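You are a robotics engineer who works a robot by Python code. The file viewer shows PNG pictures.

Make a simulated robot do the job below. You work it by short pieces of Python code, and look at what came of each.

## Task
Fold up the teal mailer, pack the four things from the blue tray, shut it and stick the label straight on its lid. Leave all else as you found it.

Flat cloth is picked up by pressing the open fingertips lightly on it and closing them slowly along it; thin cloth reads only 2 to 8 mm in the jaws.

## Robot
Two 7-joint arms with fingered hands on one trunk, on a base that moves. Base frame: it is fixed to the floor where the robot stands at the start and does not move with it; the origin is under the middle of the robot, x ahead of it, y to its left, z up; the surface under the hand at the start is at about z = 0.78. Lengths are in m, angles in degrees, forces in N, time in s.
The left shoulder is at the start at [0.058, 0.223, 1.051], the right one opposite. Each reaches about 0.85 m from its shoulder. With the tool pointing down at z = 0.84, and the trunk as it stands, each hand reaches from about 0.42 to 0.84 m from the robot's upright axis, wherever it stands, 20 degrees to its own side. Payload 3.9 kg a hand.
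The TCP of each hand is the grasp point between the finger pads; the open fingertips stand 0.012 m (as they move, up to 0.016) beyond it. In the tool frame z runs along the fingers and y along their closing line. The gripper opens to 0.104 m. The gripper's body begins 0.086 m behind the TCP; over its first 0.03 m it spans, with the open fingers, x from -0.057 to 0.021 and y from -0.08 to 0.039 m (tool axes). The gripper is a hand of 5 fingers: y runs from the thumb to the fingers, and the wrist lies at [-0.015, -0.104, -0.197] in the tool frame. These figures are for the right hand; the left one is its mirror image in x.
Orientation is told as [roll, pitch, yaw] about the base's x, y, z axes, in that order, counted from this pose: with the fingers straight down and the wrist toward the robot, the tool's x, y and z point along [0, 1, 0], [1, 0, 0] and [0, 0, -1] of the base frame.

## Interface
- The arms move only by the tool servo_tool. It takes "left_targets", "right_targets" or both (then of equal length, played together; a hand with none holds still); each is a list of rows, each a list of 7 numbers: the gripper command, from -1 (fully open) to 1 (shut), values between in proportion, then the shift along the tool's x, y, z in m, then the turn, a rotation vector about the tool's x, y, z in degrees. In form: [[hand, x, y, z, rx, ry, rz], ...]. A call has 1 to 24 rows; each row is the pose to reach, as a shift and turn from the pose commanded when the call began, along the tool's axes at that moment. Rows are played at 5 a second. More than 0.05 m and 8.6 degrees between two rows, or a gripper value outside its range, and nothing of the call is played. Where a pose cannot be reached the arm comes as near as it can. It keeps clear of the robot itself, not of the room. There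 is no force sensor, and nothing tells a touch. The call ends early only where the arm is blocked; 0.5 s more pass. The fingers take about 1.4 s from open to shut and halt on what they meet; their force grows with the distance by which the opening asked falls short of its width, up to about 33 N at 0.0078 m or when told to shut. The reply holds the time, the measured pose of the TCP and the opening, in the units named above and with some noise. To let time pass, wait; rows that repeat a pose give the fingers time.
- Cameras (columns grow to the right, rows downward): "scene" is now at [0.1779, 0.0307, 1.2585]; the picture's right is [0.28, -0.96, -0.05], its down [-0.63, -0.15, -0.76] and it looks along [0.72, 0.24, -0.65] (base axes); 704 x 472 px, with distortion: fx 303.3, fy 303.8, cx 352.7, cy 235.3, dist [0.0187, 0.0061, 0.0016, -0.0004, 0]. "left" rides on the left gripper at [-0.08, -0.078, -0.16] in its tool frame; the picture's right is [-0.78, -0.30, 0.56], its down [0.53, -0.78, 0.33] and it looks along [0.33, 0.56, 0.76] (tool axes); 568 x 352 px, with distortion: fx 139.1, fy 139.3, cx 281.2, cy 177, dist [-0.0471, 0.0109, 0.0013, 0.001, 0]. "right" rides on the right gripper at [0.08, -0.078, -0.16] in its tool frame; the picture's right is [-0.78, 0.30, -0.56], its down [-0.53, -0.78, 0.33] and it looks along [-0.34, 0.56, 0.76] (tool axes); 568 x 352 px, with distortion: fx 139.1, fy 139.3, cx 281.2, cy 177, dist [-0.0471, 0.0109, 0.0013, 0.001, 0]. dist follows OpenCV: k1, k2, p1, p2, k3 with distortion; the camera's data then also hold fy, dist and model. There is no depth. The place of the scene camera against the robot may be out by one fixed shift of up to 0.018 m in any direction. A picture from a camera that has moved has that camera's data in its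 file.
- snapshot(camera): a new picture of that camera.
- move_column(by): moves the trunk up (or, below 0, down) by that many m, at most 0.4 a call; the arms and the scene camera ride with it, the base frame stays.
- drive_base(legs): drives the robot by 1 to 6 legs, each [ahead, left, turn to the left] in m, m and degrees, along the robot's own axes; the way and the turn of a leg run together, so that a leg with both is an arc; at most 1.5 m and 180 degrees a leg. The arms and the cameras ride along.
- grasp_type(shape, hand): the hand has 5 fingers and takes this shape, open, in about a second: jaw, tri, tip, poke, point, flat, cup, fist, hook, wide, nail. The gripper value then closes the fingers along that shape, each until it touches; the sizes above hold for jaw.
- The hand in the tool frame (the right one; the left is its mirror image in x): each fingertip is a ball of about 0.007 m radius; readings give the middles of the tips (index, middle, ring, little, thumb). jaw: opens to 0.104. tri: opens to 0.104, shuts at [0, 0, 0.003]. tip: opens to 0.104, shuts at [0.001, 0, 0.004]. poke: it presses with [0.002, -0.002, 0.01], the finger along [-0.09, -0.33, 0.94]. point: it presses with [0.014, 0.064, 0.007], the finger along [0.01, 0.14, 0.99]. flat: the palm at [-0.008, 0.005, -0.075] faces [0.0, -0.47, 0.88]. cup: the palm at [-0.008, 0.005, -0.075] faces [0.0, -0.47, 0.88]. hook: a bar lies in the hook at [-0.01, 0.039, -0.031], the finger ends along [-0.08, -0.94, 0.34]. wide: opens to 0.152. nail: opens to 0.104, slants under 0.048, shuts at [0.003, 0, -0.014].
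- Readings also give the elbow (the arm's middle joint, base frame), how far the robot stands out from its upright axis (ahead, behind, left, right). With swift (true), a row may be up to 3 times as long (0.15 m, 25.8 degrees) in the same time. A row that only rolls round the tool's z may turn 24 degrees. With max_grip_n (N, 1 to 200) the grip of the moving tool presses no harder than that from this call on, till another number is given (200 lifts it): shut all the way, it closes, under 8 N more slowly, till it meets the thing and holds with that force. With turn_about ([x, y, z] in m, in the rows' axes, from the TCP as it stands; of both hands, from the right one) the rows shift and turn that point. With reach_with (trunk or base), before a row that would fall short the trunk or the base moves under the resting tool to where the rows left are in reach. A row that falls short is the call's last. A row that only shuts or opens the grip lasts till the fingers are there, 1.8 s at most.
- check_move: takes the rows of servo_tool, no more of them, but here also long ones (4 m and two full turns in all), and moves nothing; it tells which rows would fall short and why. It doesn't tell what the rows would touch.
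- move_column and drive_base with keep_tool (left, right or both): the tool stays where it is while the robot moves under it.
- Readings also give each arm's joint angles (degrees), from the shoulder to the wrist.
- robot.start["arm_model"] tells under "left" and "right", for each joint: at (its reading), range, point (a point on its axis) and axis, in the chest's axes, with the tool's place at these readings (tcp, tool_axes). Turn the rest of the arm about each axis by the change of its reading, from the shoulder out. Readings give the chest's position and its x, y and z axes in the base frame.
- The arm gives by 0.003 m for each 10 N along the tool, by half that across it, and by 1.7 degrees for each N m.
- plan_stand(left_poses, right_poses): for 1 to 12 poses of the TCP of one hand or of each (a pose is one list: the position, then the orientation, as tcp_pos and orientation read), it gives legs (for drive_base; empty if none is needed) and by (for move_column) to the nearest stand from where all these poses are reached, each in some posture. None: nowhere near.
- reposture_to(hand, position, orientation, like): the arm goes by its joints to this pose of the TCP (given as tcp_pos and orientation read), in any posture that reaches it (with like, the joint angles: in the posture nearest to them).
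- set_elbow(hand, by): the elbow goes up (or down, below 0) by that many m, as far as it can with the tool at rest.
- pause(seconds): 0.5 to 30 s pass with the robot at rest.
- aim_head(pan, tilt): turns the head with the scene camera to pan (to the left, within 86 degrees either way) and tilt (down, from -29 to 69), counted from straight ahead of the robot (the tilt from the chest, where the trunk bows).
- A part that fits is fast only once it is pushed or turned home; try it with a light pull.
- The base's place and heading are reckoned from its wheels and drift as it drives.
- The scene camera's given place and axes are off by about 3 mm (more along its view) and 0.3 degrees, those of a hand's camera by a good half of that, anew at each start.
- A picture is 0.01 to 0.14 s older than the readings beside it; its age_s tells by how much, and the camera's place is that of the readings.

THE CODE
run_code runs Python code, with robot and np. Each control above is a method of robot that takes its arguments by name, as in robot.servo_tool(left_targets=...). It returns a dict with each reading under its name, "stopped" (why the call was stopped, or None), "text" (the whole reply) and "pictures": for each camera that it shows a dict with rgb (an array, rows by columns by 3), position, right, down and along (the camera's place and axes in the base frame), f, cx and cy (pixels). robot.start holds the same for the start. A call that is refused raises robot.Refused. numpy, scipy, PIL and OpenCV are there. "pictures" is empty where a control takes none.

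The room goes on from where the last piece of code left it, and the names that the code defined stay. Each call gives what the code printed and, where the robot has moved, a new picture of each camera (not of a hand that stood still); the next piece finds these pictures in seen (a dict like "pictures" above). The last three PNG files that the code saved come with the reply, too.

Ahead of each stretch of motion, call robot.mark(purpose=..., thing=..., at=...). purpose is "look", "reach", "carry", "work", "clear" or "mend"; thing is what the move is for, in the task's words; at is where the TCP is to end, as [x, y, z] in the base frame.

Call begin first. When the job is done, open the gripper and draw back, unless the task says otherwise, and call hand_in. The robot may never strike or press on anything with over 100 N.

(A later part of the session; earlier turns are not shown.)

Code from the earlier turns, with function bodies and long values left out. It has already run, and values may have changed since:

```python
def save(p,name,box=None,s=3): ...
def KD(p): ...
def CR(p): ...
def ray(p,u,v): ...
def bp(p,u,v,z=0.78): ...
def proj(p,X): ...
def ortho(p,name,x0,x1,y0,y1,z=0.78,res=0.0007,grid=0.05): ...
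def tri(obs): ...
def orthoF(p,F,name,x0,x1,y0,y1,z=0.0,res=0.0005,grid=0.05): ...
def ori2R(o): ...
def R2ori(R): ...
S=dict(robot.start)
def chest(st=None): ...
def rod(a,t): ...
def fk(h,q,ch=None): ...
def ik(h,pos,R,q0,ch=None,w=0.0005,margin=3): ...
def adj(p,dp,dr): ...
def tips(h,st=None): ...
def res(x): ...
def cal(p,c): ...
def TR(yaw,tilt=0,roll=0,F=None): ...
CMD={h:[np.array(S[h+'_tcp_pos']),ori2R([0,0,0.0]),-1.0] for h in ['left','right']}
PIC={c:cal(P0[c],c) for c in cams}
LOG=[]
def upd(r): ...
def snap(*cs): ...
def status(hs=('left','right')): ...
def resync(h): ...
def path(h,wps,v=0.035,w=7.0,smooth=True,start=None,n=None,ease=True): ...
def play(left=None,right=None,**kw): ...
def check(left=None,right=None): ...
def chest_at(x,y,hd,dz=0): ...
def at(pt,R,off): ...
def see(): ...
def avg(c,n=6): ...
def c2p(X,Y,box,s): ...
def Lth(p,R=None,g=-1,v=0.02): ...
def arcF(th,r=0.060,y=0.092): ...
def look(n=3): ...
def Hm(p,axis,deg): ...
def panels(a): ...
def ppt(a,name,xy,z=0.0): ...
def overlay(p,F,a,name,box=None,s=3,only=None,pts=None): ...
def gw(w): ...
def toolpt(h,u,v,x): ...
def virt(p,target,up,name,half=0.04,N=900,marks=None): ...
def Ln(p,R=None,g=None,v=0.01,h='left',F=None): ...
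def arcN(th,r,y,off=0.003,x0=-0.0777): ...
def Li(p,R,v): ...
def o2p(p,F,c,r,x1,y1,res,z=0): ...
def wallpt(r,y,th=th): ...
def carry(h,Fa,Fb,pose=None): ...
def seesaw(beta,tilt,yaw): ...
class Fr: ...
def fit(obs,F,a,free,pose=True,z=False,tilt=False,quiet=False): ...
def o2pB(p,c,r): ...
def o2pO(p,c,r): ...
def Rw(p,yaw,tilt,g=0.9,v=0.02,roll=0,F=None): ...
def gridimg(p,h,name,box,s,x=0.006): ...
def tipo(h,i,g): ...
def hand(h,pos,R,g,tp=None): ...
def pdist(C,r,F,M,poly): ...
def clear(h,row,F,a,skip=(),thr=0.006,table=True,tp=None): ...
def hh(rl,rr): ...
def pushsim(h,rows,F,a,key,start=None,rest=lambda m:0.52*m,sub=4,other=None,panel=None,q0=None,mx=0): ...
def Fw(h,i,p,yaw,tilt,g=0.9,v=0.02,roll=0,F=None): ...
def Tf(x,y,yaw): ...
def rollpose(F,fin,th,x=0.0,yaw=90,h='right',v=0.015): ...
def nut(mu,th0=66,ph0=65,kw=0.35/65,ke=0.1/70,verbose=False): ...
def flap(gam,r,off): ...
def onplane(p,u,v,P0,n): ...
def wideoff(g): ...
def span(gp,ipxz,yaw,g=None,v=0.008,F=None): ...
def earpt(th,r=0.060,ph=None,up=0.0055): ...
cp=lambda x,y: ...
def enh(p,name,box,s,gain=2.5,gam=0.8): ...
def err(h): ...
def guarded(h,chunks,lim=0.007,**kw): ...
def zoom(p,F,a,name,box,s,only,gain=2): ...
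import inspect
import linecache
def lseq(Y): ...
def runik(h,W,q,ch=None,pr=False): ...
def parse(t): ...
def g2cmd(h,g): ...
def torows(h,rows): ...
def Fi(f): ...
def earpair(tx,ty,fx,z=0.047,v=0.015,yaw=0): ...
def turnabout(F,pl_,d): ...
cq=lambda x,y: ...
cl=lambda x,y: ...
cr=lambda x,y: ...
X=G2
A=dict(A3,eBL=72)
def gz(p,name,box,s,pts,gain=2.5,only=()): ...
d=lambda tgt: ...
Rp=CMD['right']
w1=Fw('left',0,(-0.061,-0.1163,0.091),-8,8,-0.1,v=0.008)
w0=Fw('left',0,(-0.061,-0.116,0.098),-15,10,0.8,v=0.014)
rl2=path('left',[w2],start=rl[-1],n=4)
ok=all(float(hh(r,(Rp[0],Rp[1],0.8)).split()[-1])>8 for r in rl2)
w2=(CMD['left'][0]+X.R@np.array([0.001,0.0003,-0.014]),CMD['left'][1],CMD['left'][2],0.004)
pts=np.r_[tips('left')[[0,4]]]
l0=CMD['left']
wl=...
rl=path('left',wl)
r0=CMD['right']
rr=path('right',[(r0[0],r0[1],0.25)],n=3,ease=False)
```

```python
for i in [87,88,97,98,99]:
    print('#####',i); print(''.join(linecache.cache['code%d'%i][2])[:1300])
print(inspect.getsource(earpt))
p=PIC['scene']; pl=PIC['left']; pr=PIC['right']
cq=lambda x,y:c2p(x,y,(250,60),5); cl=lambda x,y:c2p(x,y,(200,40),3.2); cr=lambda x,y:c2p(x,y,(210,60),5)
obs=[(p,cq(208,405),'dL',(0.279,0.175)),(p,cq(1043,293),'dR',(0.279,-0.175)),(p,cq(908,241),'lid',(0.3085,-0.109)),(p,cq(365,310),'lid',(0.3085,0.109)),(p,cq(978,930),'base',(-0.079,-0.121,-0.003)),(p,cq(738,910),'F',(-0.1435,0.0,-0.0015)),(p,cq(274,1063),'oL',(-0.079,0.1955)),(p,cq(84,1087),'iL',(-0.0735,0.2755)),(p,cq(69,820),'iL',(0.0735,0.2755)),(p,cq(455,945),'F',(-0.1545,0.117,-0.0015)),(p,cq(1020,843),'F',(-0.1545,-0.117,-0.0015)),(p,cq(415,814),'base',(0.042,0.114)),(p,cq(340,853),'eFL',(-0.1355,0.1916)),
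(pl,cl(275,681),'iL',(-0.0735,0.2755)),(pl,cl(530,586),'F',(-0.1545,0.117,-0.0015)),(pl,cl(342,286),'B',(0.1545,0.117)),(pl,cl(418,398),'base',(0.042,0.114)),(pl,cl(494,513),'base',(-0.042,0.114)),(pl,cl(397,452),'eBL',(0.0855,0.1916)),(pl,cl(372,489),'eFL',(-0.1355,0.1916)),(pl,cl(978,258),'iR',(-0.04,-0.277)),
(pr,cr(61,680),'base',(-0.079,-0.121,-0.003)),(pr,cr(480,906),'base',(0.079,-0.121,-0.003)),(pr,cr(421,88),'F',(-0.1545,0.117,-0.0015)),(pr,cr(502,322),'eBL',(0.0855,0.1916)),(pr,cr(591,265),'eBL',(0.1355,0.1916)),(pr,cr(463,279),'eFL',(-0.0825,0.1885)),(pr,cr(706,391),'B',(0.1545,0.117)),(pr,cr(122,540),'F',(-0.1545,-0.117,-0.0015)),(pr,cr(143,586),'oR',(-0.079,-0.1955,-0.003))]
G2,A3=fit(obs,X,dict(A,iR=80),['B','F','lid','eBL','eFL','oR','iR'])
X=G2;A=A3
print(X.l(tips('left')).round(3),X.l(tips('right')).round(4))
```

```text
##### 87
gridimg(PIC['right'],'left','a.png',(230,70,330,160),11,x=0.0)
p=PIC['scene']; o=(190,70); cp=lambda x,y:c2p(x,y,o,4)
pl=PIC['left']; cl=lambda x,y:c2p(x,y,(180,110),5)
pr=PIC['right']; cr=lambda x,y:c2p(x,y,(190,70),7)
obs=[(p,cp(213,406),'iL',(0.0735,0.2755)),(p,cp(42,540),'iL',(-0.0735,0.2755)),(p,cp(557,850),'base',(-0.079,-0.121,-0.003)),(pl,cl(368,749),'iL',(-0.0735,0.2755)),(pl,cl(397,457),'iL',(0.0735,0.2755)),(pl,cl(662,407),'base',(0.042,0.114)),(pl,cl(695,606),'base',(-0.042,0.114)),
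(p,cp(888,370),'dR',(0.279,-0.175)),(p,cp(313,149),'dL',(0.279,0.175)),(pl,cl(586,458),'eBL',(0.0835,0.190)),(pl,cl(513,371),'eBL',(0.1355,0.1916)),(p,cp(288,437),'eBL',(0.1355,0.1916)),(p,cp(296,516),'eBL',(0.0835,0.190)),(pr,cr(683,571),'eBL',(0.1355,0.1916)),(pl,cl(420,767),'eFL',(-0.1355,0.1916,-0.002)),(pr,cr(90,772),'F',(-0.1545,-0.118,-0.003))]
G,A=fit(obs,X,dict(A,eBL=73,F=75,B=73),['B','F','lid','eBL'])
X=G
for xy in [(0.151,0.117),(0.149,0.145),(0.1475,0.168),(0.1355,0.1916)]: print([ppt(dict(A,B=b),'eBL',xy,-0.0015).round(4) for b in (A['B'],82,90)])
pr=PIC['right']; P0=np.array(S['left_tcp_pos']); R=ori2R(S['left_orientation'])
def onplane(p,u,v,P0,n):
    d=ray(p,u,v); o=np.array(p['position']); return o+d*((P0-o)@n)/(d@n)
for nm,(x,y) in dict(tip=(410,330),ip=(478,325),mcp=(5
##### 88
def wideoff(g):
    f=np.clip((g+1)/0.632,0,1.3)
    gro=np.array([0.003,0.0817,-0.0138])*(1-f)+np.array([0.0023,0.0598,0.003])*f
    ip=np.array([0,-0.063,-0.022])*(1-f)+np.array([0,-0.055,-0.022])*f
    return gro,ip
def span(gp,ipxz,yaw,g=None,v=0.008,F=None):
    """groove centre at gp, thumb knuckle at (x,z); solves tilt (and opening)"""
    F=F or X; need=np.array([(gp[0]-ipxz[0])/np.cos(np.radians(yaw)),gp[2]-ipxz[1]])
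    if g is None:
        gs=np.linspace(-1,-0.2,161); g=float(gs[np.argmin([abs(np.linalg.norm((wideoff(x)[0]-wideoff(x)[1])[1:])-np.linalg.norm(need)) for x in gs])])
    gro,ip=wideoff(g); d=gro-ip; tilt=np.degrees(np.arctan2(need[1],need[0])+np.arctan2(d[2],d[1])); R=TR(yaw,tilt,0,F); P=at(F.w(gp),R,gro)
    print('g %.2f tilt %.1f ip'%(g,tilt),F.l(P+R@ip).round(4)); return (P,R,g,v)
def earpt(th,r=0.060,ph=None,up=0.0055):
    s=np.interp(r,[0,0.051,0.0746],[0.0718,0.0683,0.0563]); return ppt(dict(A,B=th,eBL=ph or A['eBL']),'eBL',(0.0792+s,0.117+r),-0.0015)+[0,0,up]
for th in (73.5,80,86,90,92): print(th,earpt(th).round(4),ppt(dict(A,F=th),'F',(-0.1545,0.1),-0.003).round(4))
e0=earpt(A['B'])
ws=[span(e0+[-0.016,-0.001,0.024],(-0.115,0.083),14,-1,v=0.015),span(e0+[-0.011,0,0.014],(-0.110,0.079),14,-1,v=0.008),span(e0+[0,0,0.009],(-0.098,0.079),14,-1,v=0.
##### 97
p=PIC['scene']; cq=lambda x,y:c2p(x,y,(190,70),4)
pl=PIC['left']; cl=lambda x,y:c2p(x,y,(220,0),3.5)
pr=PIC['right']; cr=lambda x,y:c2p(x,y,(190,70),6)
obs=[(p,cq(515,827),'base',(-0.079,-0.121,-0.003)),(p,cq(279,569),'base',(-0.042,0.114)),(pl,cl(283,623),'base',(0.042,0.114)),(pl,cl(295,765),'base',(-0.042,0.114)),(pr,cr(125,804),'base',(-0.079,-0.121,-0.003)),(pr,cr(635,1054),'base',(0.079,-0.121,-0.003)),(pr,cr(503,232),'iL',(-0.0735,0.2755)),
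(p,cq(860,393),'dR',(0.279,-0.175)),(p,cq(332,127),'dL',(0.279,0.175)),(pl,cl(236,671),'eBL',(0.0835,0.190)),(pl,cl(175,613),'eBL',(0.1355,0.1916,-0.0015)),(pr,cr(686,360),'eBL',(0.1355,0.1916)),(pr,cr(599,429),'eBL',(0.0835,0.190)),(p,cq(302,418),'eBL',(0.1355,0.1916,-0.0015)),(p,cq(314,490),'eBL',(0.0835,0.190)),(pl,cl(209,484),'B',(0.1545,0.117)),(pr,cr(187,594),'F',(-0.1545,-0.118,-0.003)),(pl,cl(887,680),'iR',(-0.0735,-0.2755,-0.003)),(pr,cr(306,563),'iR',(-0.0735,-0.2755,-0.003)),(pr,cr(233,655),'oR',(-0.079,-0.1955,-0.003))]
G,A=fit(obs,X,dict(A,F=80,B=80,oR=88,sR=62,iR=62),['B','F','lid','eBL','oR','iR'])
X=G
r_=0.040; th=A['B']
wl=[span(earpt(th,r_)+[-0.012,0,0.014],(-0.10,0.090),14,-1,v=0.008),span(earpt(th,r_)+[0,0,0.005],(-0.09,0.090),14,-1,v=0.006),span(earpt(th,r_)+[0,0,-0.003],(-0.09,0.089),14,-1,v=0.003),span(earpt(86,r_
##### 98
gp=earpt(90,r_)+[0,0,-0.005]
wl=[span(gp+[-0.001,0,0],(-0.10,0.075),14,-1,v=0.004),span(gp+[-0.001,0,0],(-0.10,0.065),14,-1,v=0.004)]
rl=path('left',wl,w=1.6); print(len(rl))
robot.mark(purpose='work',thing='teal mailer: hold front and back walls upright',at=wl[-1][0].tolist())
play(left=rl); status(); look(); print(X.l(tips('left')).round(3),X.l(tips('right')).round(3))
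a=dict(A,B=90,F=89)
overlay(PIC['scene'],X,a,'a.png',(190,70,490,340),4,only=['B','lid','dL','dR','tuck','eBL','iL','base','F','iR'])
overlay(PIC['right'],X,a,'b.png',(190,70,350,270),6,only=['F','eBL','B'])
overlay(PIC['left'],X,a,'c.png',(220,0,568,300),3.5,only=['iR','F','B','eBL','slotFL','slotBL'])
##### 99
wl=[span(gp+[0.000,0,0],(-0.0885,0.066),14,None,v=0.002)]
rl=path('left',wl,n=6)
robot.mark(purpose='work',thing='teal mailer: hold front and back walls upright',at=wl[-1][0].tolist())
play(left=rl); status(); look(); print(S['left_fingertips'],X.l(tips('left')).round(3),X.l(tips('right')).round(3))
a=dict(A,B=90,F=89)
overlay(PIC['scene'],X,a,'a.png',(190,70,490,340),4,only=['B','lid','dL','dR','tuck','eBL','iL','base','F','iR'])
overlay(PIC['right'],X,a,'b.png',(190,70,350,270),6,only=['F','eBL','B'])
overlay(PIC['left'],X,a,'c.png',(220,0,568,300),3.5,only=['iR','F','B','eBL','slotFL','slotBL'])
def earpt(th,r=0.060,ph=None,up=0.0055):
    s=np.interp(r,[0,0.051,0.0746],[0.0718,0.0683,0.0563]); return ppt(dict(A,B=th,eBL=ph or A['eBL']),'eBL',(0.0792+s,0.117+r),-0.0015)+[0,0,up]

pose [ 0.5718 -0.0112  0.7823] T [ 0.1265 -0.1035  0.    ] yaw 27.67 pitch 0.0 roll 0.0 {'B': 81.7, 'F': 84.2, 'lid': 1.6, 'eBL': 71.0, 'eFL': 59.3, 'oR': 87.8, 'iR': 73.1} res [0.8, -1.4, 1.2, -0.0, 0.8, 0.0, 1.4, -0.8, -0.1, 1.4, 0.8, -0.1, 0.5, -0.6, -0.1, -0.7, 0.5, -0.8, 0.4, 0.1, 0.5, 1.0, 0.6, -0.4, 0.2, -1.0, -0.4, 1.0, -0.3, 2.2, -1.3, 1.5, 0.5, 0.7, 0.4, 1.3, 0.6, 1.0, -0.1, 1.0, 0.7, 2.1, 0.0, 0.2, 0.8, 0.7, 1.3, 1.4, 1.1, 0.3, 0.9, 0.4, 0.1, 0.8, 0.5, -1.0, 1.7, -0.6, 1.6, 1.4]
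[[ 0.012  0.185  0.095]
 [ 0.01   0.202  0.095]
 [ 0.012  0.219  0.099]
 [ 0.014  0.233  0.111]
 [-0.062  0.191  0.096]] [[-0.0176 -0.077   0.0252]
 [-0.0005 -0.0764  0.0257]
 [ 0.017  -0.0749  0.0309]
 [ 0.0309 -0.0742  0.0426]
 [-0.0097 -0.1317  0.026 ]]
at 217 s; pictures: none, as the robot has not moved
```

```python
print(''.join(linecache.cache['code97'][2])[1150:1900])
def wj(w): return (w[0],w[1],1-(1-w[2])*0.152/0.104)+tuple(w[3:])
r_=0.040; th=A['B']
wl=[wj(span(earpt(th,r_)+[-0.014,0.012,0.026],(-0.10,0.100),11,-0.85,v=0.025)),wj(span(earpt(th,r_)+[-0.004,0,0.010],(-0.09,0.093),14,-1,v=0.01)),wj(span(earpt(th,r_)+[0,0,0.004],(-0.09,0.091),14,-1,v=0.004))]
rl=path('left',wl); print(len(rl),earpt(th,r_),earpt(90,r_))
for r in rl: print(X.l(r[0]).round(3),round(r[2],2),clear('left',r,X,A,thr=0.006))
robot.mark(purpose='mend',thing='teal mailer: hold front and back walls upright',at=rl[-1][0].tolist())
play(left=rl); status(); look(4)
print(X.l(tips('left')).round(3))
pts=tips('left')[[0,1,4]]
gz(PIC['left'],'b.png',(220,120,350,270),7,pts,only=['eBL','eFL','F','B'],gain=2)
gz(PIC['right'],'c.png',(270,60,400,170),8,pts,only=['eBL','eFL','F','B'],gain=2)
```

```text
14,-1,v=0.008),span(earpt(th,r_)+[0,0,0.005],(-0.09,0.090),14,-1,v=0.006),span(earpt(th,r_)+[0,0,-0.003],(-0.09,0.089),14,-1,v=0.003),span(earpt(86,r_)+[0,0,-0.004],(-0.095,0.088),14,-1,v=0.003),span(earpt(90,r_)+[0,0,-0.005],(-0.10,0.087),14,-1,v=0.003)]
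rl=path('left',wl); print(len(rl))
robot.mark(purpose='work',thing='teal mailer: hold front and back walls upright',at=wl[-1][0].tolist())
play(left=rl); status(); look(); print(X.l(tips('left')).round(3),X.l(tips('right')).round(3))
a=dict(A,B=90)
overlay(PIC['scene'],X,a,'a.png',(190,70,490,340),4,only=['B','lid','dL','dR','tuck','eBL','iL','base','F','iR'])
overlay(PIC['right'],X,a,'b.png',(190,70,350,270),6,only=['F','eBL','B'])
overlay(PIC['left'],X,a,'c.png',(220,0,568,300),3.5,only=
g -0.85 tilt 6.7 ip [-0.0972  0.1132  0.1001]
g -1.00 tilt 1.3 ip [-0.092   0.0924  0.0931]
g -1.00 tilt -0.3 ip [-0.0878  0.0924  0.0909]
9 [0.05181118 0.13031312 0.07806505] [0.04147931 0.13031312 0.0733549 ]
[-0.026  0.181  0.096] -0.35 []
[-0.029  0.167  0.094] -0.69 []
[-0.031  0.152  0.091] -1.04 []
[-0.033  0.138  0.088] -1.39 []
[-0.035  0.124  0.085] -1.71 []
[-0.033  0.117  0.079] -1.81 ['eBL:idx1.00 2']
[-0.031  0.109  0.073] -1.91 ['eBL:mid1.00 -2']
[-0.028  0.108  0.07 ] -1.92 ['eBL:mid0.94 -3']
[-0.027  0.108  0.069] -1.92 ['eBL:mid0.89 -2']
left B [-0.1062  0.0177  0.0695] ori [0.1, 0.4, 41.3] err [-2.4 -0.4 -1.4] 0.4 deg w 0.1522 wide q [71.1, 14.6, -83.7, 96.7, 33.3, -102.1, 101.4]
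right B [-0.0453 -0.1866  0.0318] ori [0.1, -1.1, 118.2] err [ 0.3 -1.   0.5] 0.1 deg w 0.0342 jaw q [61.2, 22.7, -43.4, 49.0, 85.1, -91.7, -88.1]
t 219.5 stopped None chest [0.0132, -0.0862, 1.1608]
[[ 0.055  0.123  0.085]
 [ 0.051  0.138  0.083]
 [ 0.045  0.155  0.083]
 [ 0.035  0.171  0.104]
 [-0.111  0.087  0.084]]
at 220 s; pictures: scene, right, left, b.png, c.png
```

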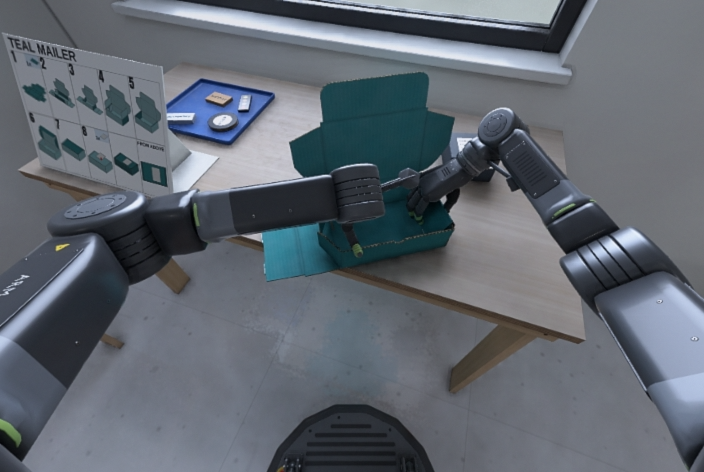

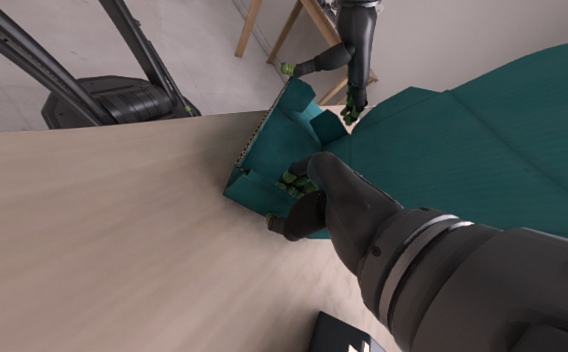

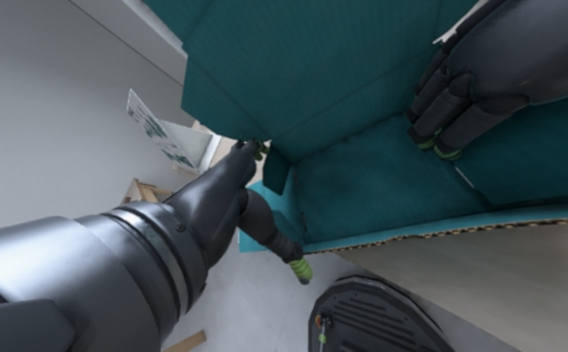

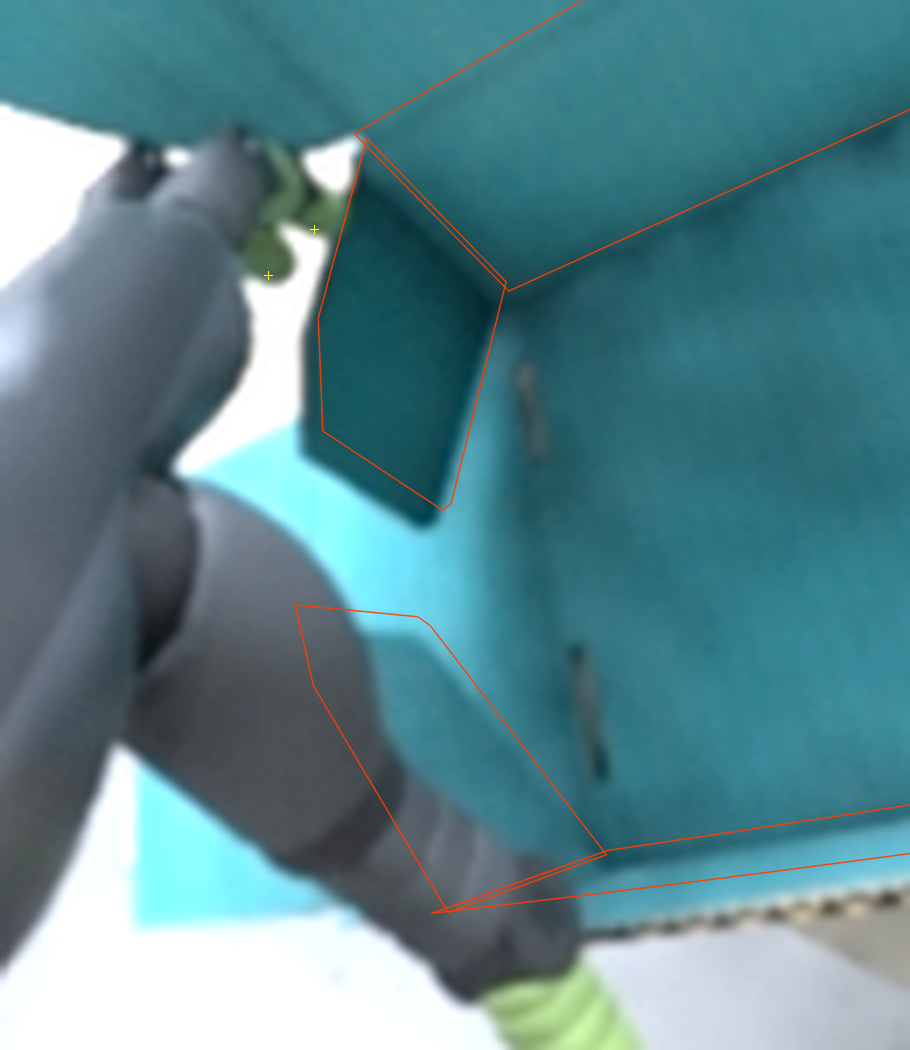

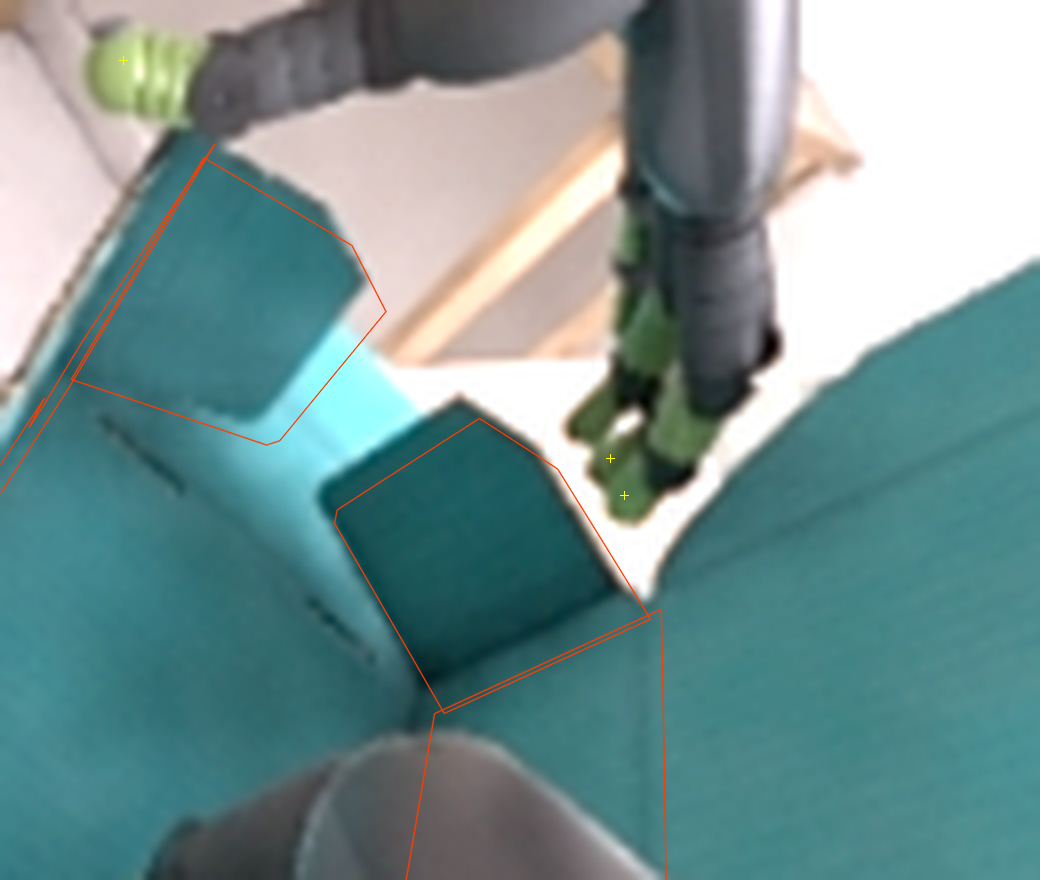

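```python
p=PIC['scene']; pl=PIC['left']; pr=PIC['right']
cl=lambda x,y:c2p(x,y,(220,120),7); cr=lambda x,y:c2p(x,y,(270,60),8)
obs=[(p,(289.5,142),'dL',(0.279,0.175)),(p,(453.5,117.5),'dR',(0.279,-0.175)),(p,(266.3,281),'iL',(-0.0735,0.2755)),(p,(262,233),'iL',(0.0735,0.2755)),
(pl,cl(137,927),'iL',(-0.0735,0.2755)),(pl,cl(358,143),'B',(0.1545,0.117)),(pl,cl(533,412),'base',(0.042,0.114)),(pl,cl(588,712),'base',(-0.042,0.114)),(pl,cl(430,528),'eBL',(0.0845,0.1905)),(pl,cl(301,455),'eBL',(0.1355,0.1916,-0.0015)),(pl,cl(303,345),'eBL',(0.1475,0.168,-0.0015)),
(pr,cr(182,122),'F',(-0.1545,0.117,-0.0015)),(pr,cr(318,497),'eBL',(0.0845,0.1905)),(pr,cr(460,396),'eBL',(0.1355,0.1916,-0.0015)),(pr,cr(538,447),'eBL',(0.1475,0.168,-0.0015)),(pr,cr(255,423),'eFL',(-0.0845,0.1905)),(pr,cr(368,277),'eFL',(-0.1355,0.1916)),(pr,cr(648,598),'B',(0.1545,0.117)),(pr,(222.5,194),'base',(-0.079,-0.121,-0.003))]
G2,A3=fit(obs,X,A,['B','F','lid','eBL','eFL'])
X=G2;A=A3
print(X.l(tips('left')).round(3),X.l(tips('right')).round(4),earpt(A['B'],r_))
gz(PIC['left'],'b.png',(220,120,350,270),7,pts,only=['eBL','eFL','F','B'],gain=2)
overlay(p,X,A,'a.png',(250,60,490,290),4)
```

```text
pose [ 0.5682 -0.011   0.7823] T [ 0.1229 -0.1035  0.    ] yaw 29.45 pitch 0.0 roll 0.0 {'B': 80.6, 'F': 83.4, 'lid': 1.5, 'eBL': 70.0, 'eFL': 58.1} res [-0.3, -1.0, 1.9, -0.8, 0.1, 0.0, -0.0, -6.2, 0.7, 1.7, -2.2, 2.2, -0.6, 0.5, 0.6, 1.0, 0.8, 0.8, 0.5, 0.3, -0.4, -0.1, 0.3, -0.6, 1.0, -0.6, 1.4, -0.2, 1.4, -0.1, 0.4, -0.7, -0.3, 0.6, 0.2, -1.2, 0.1, 1.3]
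[[ 0.062  0.119  0.085]
 [ 0.058  0.135  0.083]
 [ 0.053  0.152  0.083]
 [ 0.043  0.167  0.104]
 [-0.105  0.089  0.084]] [[-0.0166 -0.0826  0.0259]
 [ 0.0002 -0.0821  0.0256]
 [ 0.016  -0.0833  0.0305]
 [ 0.0305 -0.0847  0.0414]
 [-0.0126 -0.1285  0.0279]] [0.0535218  0.13097193 0.07855688]
at 220 s; pictures: b.png, a.png
```

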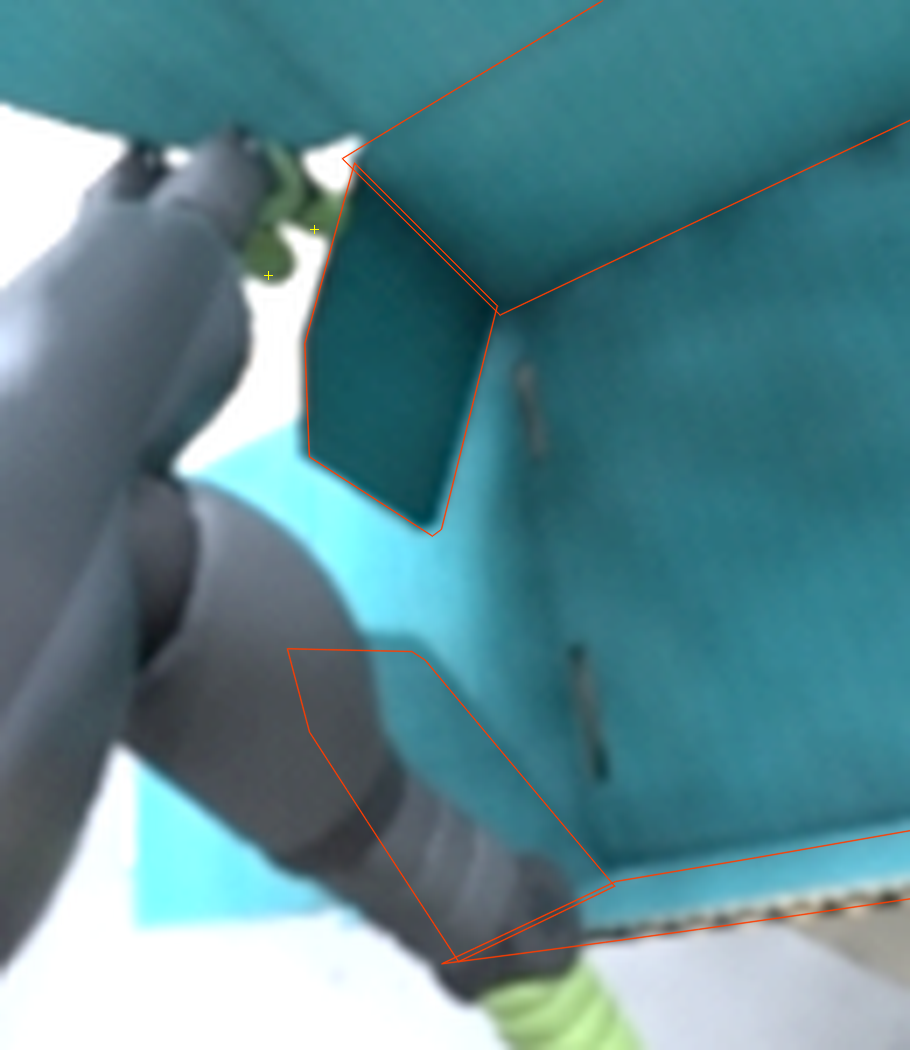

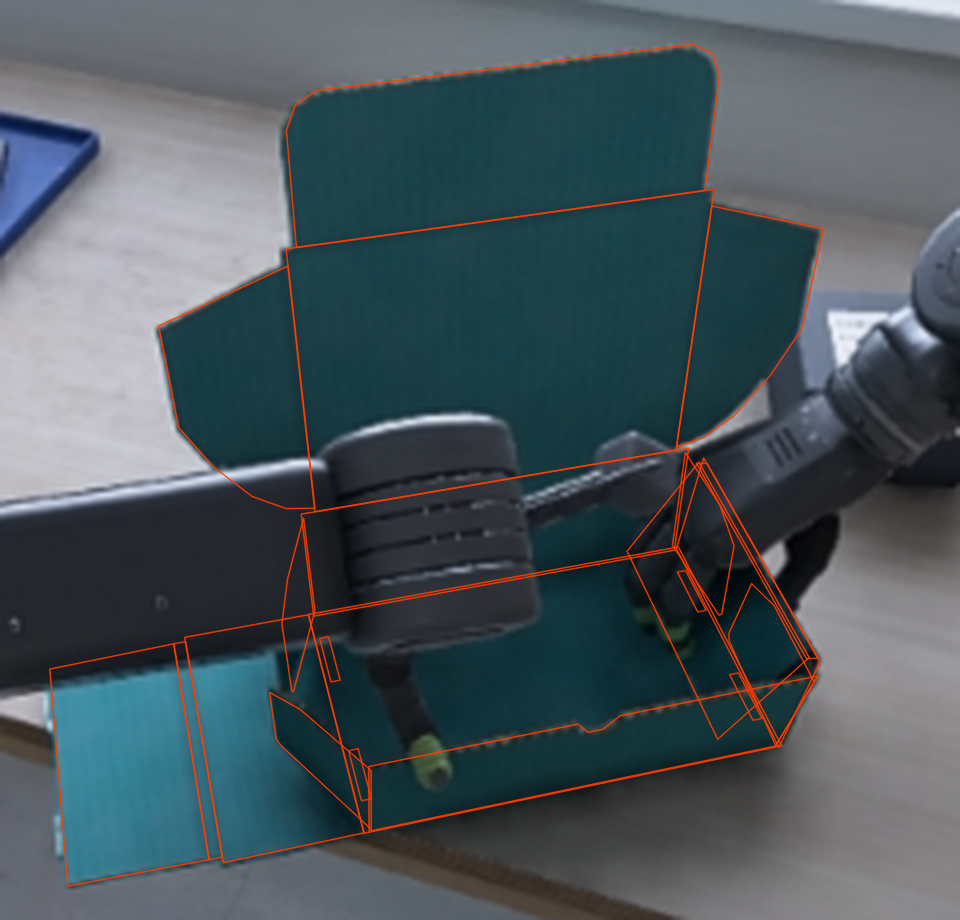

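```python
th=A['B']; c=np.array([0.0015,0,0])
gp=earpt(90,r_)+[0,0,-0.004]+c
wl=[wj(w) for w in [span(earpt(th,r_)+c+[0,0,0.004],(-0.09,0.092),13,-1,v=0.005),span(earpt(th,r_)+c+[0,0,-0.002],(-0.09,0.090),13,-1,v=0.003),span(earpt(86,r_)+c+[0,0,-0.003],(-0.095,0.088),13,-1,v=0.003),span(gp,(-0.10,0.086),13,-1,v=0.003)]]
wl2=[wj(w) for w in [span(gp+[-0.001,0,0],(-0.10,0.065),13,-1,v=0.004)]]
rl=path('left',wl); rl+=path('left',wl2,start=rl[-1],w=2.2); print(len(rl))
robot.mark(purpose='work',thing='teal mailer: hold front and back walls upright',at=rl[-1][0].tolist())
play(left=rl); status(); look(4)
print(X.l(tips('left')).round(3),X.l(tips('right')).round(3))
A['B']=90
pts=tips('left')[[0,1,4]]
gz(PIC['left'],'b.png',(220,120,350,270),7,pts,only=['eBL','eFL','F','B'],gain=2)
gz(PIC['right'],'c.png',(210,60,400,260),5,pts,only=['eBL','eFL','F','B','oR'],gain=2)
overlay(PIC['scene'],X,A,'a.png',(250,60,490,290),5)
```

```text
g -1.00 tilt -0.4 ip [-0.0852  0.0955  0.0917]
g -1.00 tilt -1.9 ip [-0.0849  0.0956  0.0896]
g -1.00 tilt -2.7 ip [-0.0917  0.0956  0.0877]
g -1.00 tilt -3.2 ip [-0.0964  0.0957  0.0857]
g -1.00 tilt 5.0 ip [-0.0983  0.0955  0.065 ]
13
left B [-0.1207  0.0169  0.0542] ori [0.0, -5.3, 42.5] err [-1.5 -0.8  3.3] 0.4 deg w 0.1522 wide q [69.7, 13.7, -88.7, 99.7, 26.9, -104.7, 107.6]
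right B [-0.0453 -0.1864  0.032 ] ori [0.1, -1.1, 118.2] err [ 0.3 -0.8  0.7] 0.1 deg w 0.0326 jaw q [61.3, 22.5, -43.4, 48.7, 85.0, -91.6, -88.2]
t 222.6 stopped None chest [0.0135, -0.0875, 1.1593]
[[ 0.043  0.122  0.073]
 [ 0.04   0.14   0.072]
 [ 0.036  0.156  0.077]
 [ 0.024  0.171  0.096]
 [-0.12   0.09   0.059]] [[-0.017 -0.081  0.025]
 [ 0.    -0.082  0.026]
 [ 0.015 -0.081  0.03 ]
 [ 0.031 -0.085  0.042]
 [-0.012 -0.133  0.027]]
at 223 s; pictures: scene, left, b.png, c.png, a.png
```

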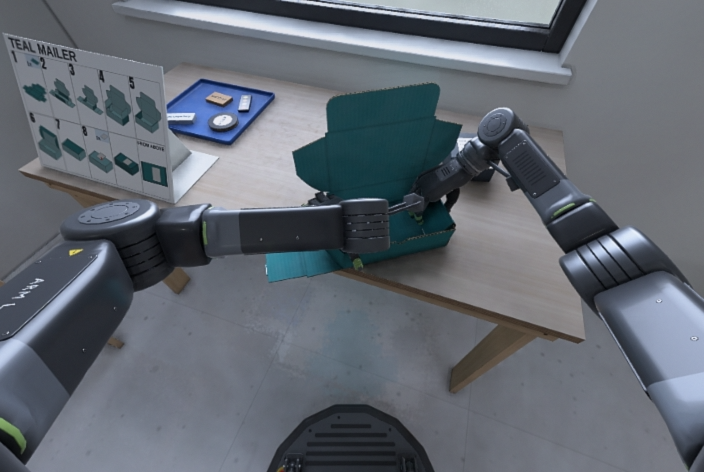

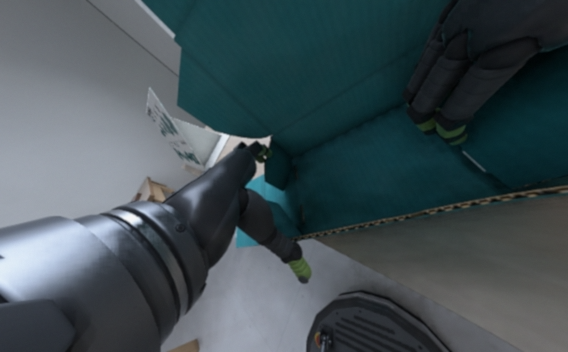

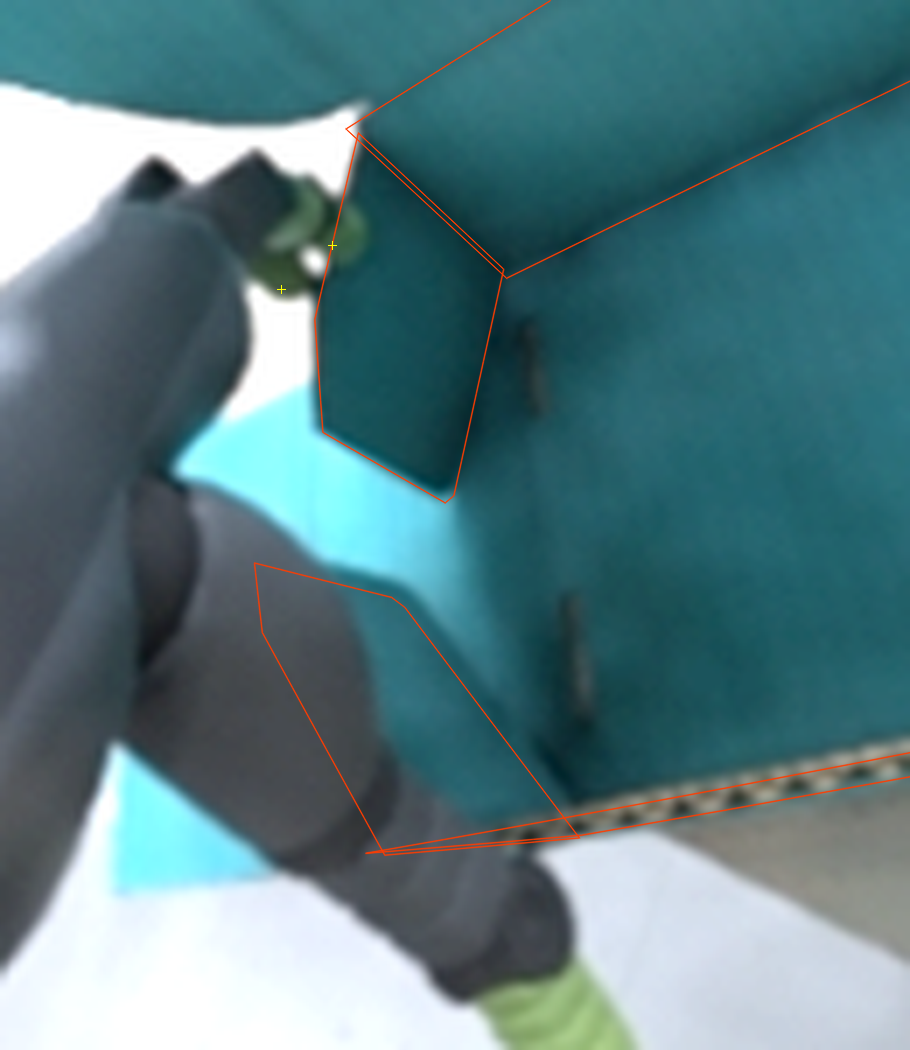

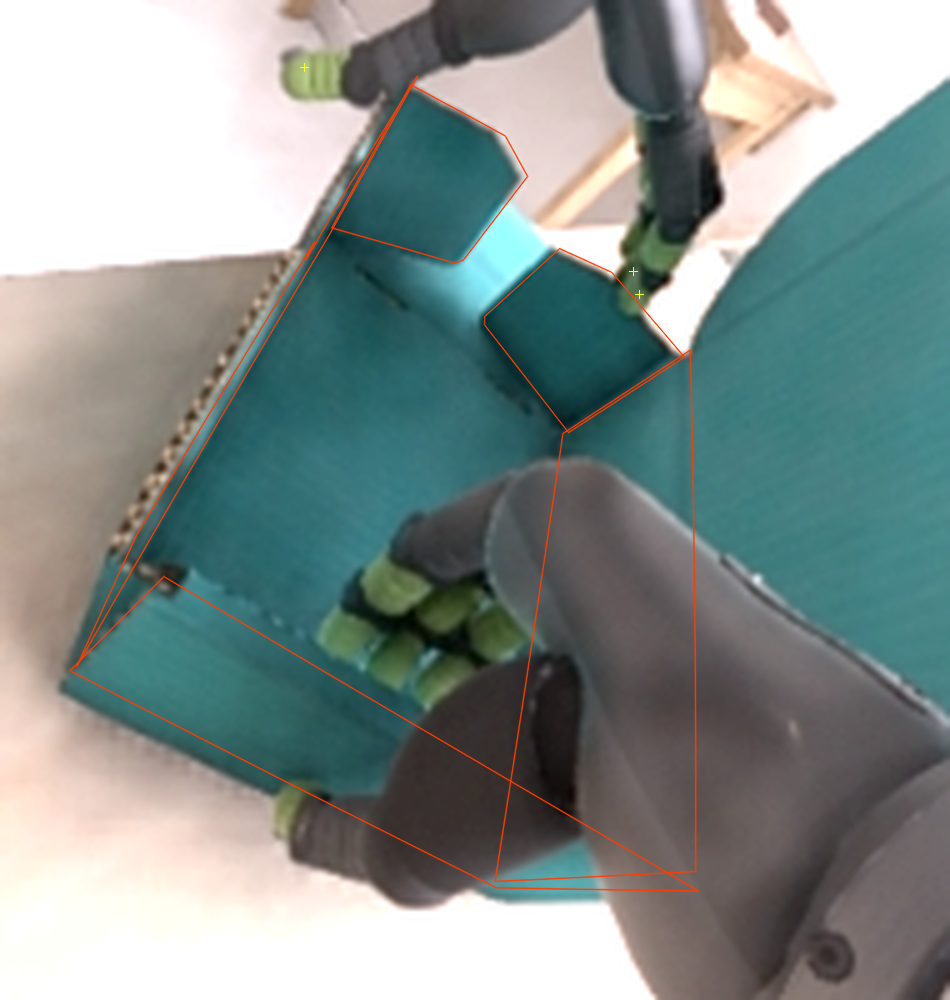

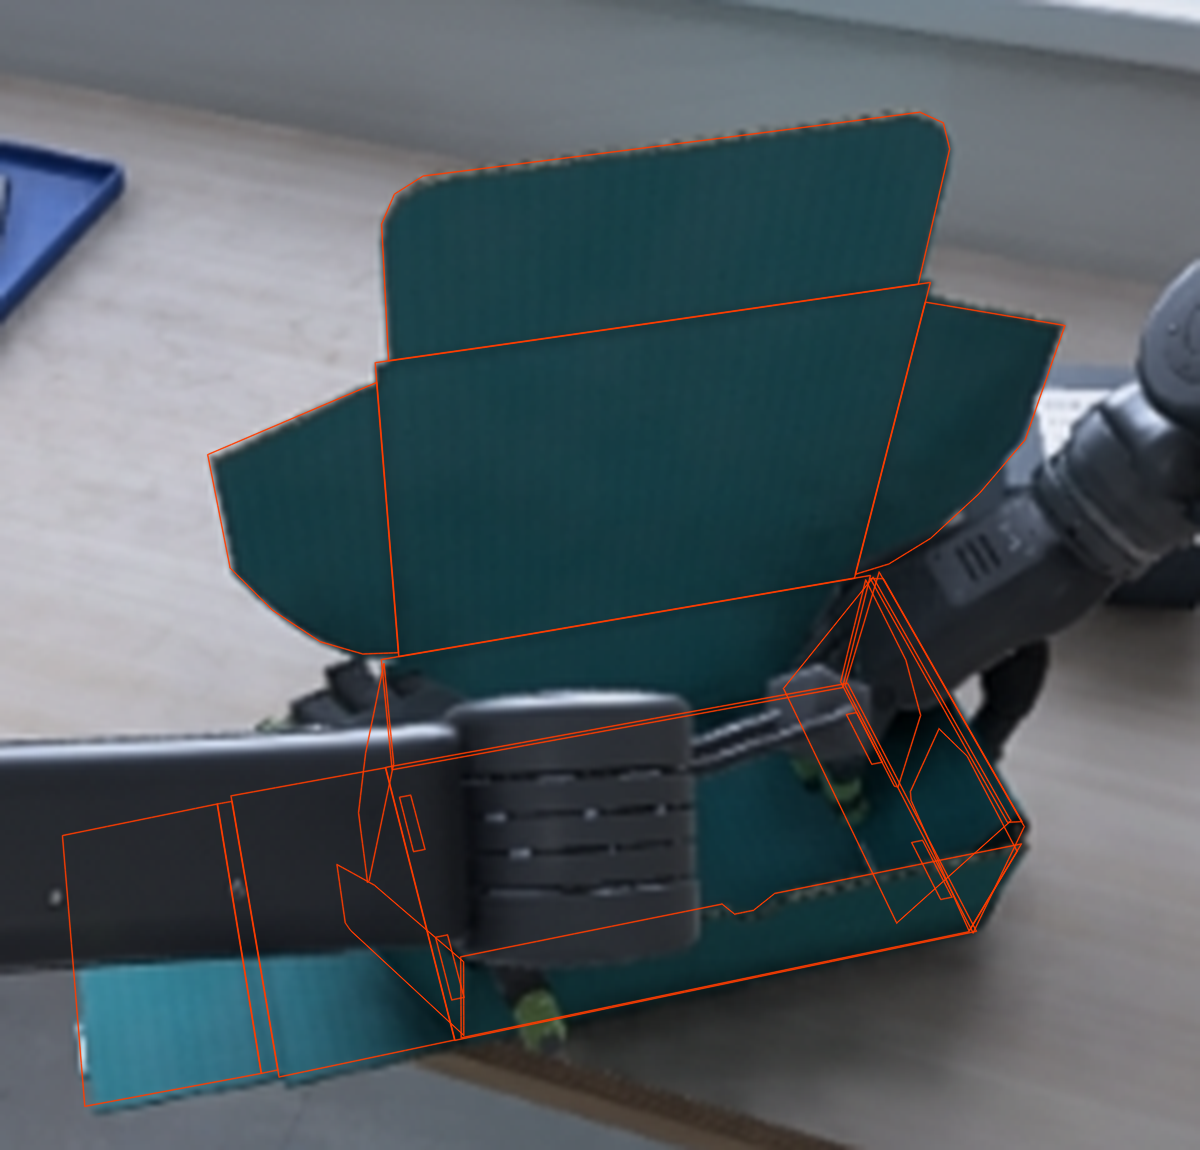

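```python
wl=[wj(span(gp+[0.000,0,0],(-0.0885,0.066),13,None,v=0.002))]
rl=path('left',wl,n=5)
wr=[rollpose(X,(-0.027,0.028),(0.0105,0.028),x=0.002,yaw=92,v=0.005),(X.w((-0.007,-0.1178,0.029)),TR(93,1,0,X),0.82,0.004),(X.w((-0.007,-0.1178,0.029)),TR(93,1,0,X),1.0,0.004)]
rr=[tuple(CMD['right'])]*4+path('right',wr,n=7,ease=False)
print([round(r[2],2) for r in rr],[X.l(r[0]).round(3).tolist() for r in rr])
robot.mark(purpose='work',thing='teal mailer: right inner wall against the ears',at=rr[-1][0].tolist())
play(left=rl,right=rr,max_grip_n=200); status(); look(6)
print(X.l(tips('left')).round(3),X.l(tips('right')).round(4))
A.update(F=89,oR=90,sR=80,iR=100)
pts=tips('left')[[0,1,4]]
gz(PIC['left'],'b.png',(220,60,568,300),3.4,pts,only=['eBL','eFL','F','B','slotFR'],gain=2.5)
gz(PIC['right'],'c.png',(210,60,400,260),5,pts,only=['eBL','eFL','F','B','oR'],gain=2)
overlay(PIC['scene'],X,A,'a.png',(250,60,490,290),5)
```

```text
g -0.79 tilt 7.3 ip [-0.0879  0.0979  0.066 ]
[0.25, 0.25, 0.25, 0.25, 0.35, 0.45, 0.56, 0.64, 0.73, 0.81, 1.0] [[-0.011, -0.104, 0.029], [-0.011, -0.104, 0.029], [-0.011, -0.104, 0.029], [-0.011, -0.104, 0.029], [-0.01, -0.107, 0.03], [-0.009, -0.109, 0.031], [-0.009, -0.112, 0.032], [-0.008, -0.114, 0.031], [-0.007, -0.116, 0.03], [-0.007, -0.118, 0.029], [-0.007, -0.118, 0.029]]
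left B [-0.1117  0.0218  0.0532] ori [0.1, -7.3, 42.2] err [-0.5  0.5 -1. ] 0.3 deg w 0.1371 wide q [70.0, 13.9, -89.5, 99.2, 25.3, -104.2, 107.2]
right B [-0.0375 -0.1966  0.0309] ori [0.1, -1.0, 122.4] err [ 0.1  0.9 -0.4] 0.1 deg w 0.0097 jaw q [64.7, 20.3, -44.3, 40.2, 84.8, -94.6, -96.4]
t 225.7 stopped None chest [0.0137, -0.0862, 1.1595]
[[ 0.044  0.123  0.067]
 [ 0.043  0.14   0.069]
 [ 0.038  0.156  0.07 ]
 [ 0.028  0.17   0.09 ]
 [-0.096  0.097  0.047]] [[-0.0131 -0.1068  0.0251]
 [ 0.003  -0.1069  0.0262]
 [ 0.0211 -0.1055  0.0285]
 [ 0.036  -0.1056  0.0414]
 [-0.0069 -0.1238  0.0283]]
at 226 s; pictures: scene, right, left, b.png, c.png, a.png
```

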